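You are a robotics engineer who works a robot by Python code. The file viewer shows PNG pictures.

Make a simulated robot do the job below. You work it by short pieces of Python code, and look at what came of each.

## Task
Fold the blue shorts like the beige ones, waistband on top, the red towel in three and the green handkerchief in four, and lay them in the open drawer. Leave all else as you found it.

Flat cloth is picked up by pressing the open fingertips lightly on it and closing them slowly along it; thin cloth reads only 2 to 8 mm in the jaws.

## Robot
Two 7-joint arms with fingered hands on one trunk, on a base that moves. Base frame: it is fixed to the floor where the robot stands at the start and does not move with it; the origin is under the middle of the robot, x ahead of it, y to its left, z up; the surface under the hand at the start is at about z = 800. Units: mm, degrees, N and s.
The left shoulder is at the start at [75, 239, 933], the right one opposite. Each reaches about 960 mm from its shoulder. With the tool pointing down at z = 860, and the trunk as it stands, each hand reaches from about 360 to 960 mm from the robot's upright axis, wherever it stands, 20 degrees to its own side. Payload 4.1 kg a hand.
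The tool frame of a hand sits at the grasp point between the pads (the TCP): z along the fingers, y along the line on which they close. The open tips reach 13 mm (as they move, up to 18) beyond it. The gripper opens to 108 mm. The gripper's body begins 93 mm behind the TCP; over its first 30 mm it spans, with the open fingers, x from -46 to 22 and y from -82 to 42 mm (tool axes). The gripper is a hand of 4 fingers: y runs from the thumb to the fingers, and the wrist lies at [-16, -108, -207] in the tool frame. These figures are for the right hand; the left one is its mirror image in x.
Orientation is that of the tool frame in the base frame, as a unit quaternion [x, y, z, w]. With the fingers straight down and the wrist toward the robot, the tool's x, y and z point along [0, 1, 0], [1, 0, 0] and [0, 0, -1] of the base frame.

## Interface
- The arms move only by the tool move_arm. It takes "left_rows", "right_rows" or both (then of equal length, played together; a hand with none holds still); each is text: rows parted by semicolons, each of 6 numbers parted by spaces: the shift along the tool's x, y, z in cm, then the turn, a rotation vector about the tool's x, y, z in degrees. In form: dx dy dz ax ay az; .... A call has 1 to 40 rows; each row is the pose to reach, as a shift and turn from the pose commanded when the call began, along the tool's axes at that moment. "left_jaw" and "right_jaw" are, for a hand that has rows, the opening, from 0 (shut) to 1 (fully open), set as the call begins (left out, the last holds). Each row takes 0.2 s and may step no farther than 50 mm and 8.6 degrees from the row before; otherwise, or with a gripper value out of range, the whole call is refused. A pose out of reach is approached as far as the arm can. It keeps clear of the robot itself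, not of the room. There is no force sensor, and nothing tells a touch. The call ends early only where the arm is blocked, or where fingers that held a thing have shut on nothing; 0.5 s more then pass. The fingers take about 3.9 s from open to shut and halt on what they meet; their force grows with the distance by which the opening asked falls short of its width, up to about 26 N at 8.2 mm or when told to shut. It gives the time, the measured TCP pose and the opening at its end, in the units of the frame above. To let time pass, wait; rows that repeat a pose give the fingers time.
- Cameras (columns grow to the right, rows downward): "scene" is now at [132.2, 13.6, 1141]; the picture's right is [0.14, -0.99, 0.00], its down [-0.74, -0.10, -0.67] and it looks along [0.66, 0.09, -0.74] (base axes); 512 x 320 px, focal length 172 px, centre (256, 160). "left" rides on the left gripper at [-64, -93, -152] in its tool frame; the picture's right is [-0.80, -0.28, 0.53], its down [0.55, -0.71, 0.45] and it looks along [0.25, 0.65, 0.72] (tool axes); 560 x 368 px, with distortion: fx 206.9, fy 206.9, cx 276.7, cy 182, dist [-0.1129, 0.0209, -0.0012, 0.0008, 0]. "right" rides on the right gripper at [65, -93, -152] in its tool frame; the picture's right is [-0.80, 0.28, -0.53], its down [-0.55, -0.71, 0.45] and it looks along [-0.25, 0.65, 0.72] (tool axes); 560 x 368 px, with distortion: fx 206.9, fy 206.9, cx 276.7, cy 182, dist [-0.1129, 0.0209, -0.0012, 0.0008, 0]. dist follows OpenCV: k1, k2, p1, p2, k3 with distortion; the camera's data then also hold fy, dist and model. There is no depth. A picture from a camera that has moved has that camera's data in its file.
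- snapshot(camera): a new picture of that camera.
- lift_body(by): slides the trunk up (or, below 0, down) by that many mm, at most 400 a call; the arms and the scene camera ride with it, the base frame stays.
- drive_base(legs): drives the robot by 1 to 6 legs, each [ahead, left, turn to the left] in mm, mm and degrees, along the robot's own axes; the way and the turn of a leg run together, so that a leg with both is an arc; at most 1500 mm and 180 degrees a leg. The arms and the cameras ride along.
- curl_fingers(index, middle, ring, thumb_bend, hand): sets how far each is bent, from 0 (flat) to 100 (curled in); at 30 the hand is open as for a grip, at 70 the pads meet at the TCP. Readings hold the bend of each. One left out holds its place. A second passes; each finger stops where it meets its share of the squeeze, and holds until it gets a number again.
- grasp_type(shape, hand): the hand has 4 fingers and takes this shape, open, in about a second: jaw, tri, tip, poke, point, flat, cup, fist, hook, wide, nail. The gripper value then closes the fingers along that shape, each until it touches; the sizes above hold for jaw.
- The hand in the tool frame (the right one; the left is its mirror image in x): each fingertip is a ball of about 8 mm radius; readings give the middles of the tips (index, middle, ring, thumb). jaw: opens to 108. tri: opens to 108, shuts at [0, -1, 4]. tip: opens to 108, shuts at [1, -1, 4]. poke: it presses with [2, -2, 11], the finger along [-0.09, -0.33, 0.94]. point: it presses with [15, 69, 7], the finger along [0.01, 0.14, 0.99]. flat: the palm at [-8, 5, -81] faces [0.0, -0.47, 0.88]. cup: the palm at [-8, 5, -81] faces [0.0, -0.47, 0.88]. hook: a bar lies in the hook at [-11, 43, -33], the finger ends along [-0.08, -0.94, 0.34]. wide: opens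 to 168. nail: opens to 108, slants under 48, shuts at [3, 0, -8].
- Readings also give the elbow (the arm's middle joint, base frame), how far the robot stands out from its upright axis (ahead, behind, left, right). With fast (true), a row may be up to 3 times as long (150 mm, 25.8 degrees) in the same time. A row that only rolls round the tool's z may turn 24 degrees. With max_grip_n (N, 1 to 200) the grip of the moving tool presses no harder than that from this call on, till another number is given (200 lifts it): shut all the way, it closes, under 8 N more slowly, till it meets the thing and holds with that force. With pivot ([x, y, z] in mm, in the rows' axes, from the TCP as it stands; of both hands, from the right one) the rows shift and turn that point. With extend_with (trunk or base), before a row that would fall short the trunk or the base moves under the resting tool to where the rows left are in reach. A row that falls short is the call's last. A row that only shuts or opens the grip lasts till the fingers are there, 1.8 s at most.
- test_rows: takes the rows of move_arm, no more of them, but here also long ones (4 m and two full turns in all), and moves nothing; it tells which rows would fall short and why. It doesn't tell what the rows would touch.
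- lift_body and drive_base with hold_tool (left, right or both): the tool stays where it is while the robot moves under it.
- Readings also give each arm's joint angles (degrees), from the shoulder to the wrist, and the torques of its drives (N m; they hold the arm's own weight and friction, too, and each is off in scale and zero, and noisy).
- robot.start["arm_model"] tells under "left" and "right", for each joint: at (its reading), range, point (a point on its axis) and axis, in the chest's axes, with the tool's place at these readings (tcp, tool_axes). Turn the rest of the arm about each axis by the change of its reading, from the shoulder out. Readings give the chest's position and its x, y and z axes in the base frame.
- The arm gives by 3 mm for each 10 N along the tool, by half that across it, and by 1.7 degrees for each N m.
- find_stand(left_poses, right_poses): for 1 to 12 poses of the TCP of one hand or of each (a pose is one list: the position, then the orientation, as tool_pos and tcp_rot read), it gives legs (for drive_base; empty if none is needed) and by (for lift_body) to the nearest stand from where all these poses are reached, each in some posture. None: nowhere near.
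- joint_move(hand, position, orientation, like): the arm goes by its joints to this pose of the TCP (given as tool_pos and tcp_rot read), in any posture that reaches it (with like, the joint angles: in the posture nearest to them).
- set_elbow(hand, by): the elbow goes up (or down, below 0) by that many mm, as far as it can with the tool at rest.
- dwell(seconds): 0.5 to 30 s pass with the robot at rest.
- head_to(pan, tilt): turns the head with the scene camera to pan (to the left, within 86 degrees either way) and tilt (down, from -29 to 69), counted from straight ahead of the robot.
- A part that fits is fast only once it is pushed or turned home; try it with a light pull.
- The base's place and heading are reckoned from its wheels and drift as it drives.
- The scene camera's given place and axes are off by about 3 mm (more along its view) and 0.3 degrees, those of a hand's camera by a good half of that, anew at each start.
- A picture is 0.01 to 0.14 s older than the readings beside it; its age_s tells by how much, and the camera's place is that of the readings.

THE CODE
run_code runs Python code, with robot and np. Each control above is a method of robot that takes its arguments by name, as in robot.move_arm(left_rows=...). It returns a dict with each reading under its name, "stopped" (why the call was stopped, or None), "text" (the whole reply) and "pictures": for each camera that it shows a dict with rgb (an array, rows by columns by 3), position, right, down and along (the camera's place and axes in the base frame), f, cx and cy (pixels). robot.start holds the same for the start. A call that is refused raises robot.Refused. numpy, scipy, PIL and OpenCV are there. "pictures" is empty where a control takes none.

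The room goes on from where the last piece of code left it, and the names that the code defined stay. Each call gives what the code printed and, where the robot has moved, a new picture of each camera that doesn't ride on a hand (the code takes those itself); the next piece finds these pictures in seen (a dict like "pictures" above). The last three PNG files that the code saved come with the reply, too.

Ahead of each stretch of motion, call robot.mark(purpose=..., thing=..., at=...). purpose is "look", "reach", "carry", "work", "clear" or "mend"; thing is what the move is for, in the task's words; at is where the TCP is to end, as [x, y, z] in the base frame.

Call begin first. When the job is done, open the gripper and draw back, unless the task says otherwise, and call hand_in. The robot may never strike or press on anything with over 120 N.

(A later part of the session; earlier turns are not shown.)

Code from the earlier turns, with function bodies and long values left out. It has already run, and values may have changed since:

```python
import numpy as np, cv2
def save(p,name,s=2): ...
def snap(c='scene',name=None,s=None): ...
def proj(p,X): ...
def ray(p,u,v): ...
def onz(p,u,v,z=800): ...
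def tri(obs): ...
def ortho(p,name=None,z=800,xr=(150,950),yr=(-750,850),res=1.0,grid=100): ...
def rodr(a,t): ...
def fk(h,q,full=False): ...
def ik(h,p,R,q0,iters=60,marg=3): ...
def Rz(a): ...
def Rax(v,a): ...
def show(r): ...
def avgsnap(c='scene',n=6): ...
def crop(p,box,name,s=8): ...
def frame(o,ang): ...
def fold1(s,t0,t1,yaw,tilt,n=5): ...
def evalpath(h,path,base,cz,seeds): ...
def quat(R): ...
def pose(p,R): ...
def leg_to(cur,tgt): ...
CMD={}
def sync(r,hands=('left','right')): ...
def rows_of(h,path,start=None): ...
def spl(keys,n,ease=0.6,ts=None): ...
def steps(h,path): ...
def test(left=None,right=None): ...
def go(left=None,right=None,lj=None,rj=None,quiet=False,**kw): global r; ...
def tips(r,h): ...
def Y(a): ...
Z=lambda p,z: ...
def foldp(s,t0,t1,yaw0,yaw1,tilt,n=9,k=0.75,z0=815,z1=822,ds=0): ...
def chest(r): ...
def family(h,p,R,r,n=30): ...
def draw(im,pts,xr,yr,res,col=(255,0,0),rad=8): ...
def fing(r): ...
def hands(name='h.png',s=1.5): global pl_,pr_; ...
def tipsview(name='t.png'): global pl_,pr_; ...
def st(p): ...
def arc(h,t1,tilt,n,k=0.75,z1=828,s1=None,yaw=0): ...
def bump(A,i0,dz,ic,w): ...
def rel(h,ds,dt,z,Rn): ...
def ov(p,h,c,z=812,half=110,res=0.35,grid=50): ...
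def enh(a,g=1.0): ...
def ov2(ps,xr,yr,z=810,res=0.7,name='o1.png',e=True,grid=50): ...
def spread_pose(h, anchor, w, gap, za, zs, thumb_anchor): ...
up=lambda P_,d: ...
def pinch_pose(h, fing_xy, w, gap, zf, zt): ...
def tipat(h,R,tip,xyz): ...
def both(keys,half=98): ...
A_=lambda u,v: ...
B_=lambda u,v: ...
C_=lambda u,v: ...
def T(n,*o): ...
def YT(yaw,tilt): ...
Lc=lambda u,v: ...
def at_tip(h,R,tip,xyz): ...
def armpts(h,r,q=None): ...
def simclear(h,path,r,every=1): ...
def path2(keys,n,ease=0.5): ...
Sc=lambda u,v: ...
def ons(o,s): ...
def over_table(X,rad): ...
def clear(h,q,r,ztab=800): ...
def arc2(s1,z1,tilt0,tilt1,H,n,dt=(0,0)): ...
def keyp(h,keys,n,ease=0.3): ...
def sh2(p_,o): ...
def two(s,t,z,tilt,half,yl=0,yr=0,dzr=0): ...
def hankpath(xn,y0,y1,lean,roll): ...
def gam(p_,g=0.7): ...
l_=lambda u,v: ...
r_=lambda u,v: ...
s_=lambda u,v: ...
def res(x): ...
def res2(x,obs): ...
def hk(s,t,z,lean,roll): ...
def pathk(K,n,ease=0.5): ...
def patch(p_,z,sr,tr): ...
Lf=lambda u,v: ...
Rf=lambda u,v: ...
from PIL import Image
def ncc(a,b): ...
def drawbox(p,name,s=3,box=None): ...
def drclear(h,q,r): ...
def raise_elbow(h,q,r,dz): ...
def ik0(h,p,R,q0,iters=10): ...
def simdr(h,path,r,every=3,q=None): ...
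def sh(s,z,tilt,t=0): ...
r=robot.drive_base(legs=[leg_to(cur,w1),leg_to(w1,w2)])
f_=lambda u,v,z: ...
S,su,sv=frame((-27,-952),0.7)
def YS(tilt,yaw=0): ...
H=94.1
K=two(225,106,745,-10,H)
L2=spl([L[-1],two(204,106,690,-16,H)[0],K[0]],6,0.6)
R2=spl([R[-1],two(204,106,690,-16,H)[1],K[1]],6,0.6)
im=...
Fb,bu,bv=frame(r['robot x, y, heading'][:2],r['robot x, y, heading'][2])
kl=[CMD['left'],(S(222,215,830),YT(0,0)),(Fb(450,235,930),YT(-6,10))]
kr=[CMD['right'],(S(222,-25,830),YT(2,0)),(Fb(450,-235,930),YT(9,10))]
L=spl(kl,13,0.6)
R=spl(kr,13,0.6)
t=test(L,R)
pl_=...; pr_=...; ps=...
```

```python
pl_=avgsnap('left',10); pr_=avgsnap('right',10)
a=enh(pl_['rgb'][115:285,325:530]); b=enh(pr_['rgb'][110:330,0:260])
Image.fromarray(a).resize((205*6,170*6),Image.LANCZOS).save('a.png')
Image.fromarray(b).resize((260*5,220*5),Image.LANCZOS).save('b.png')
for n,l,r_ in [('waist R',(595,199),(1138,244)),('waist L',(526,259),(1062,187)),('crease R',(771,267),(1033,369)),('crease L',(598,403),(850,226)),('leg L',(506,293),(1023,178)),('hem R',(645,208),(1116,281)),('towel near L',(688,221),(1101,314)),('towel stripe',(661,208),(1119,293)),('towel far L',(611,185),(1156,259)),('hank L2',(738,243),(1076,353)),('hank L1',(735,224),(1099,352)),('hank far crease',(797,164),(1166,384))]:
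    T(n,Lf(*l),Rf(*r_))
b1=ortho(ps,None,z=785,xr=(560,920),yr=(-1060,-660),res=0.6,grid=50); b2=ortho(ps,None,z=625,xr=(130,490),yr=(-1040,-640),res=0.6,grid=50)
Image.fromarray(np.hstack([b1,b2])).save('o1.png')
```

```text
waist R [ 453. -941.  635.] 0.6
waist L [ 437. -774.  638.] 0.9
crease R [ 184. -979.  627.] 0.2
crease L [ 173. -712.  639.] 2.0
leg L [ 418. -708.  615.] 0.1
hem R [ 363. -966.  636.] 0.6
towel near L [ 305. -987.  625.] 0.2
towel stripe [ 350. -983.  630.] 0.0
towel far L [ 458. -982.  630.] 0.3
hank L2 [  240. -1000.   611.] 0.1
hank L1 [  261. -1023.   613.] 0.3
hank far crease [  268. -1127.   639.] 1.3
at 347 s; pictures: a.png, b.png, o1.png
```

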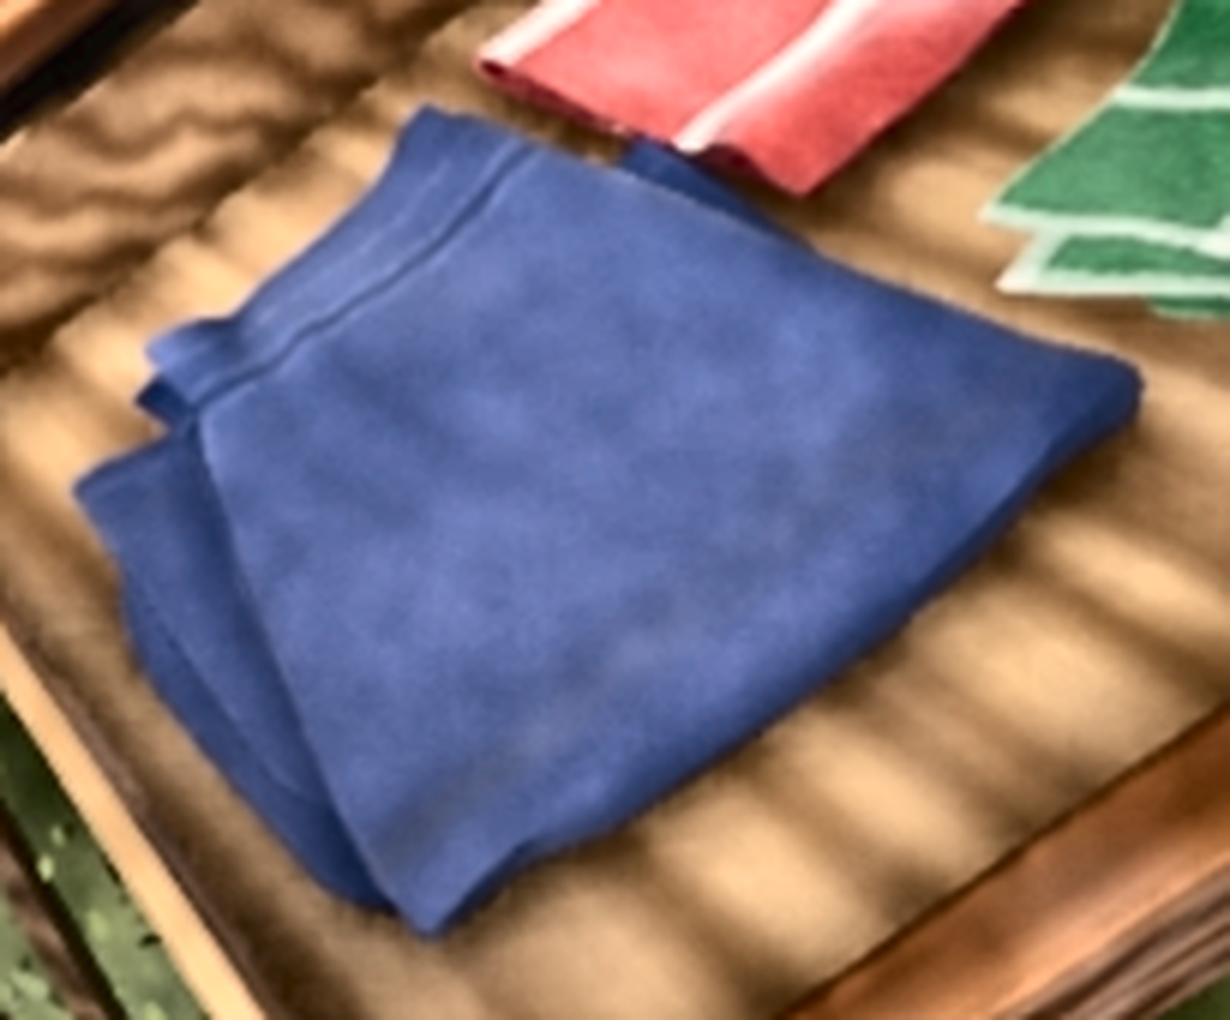

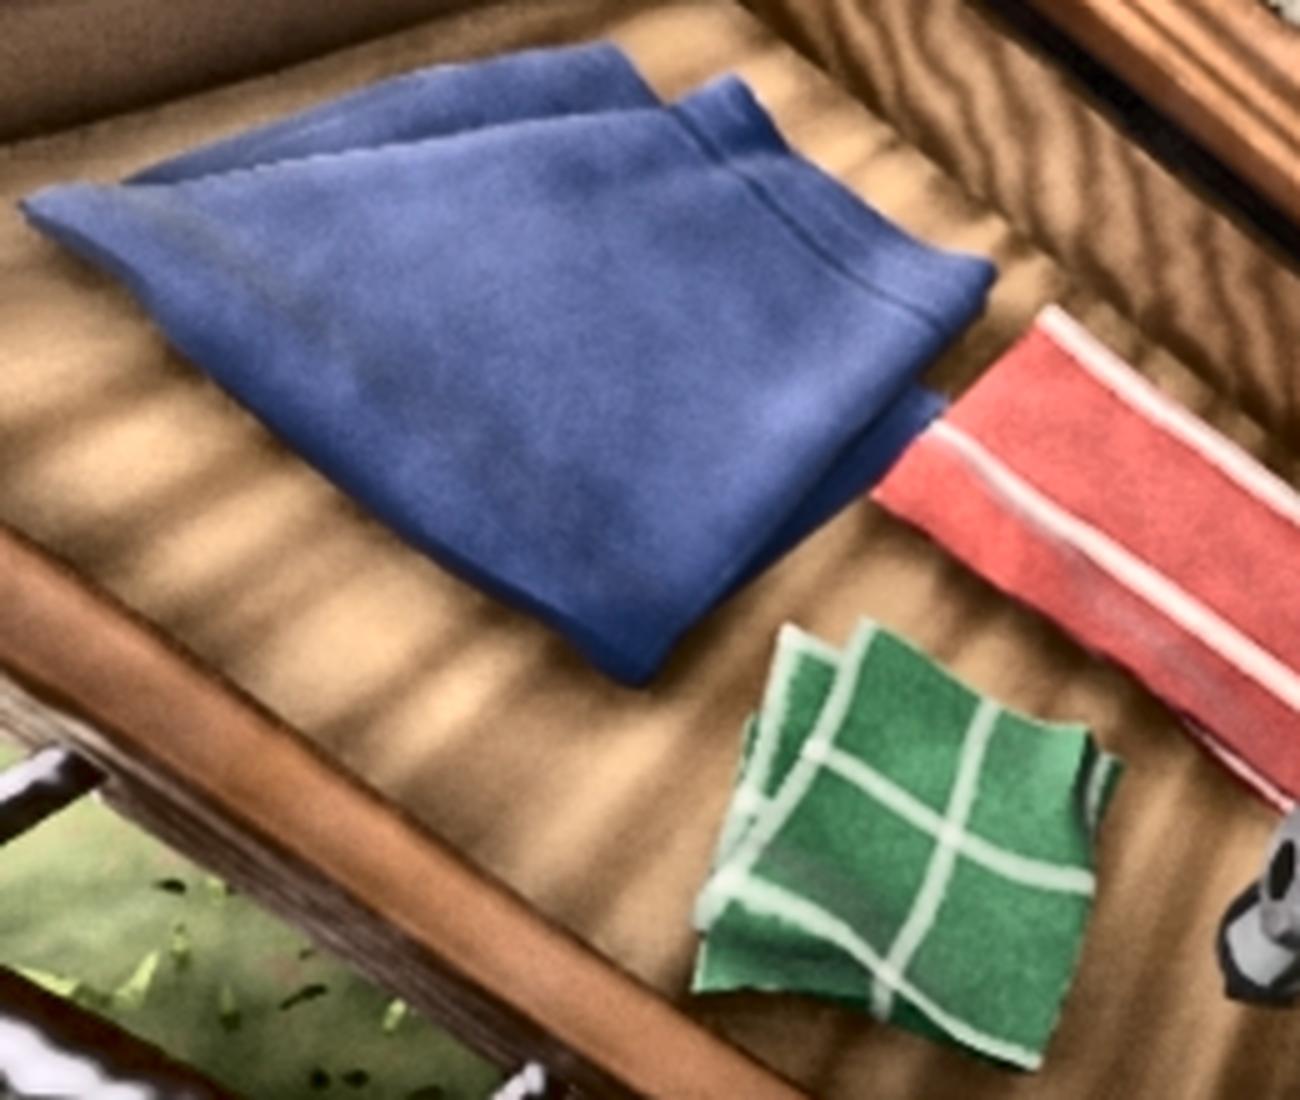

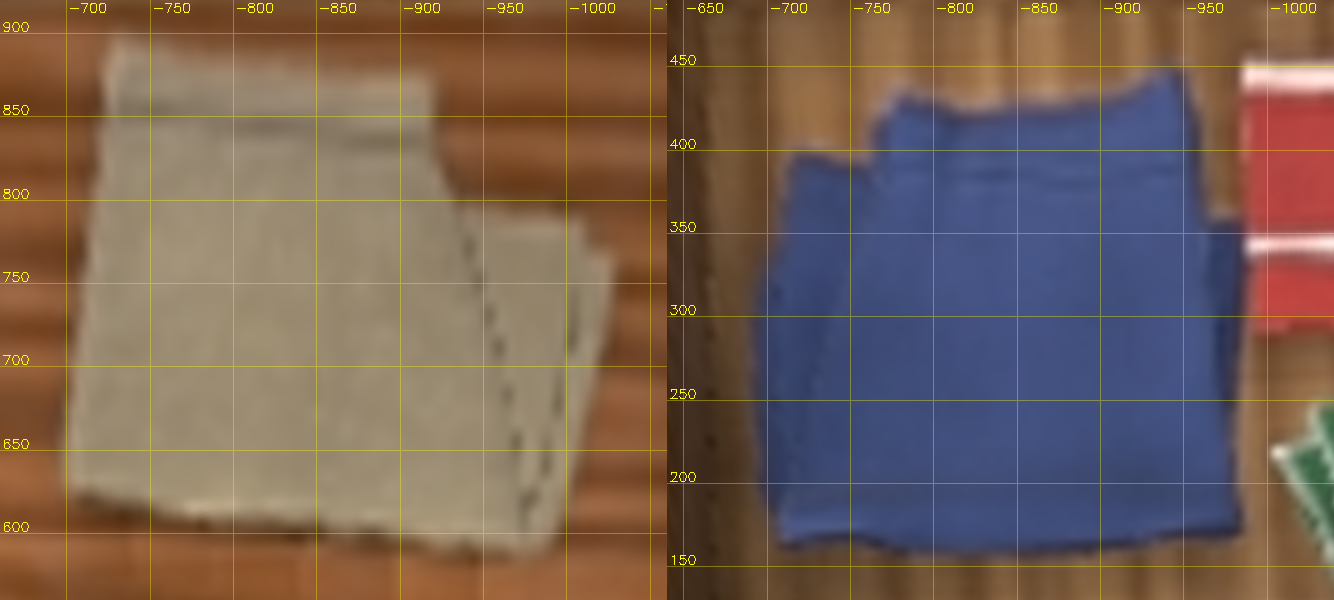

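Request:
hand_in()

```text
Handed in.
```

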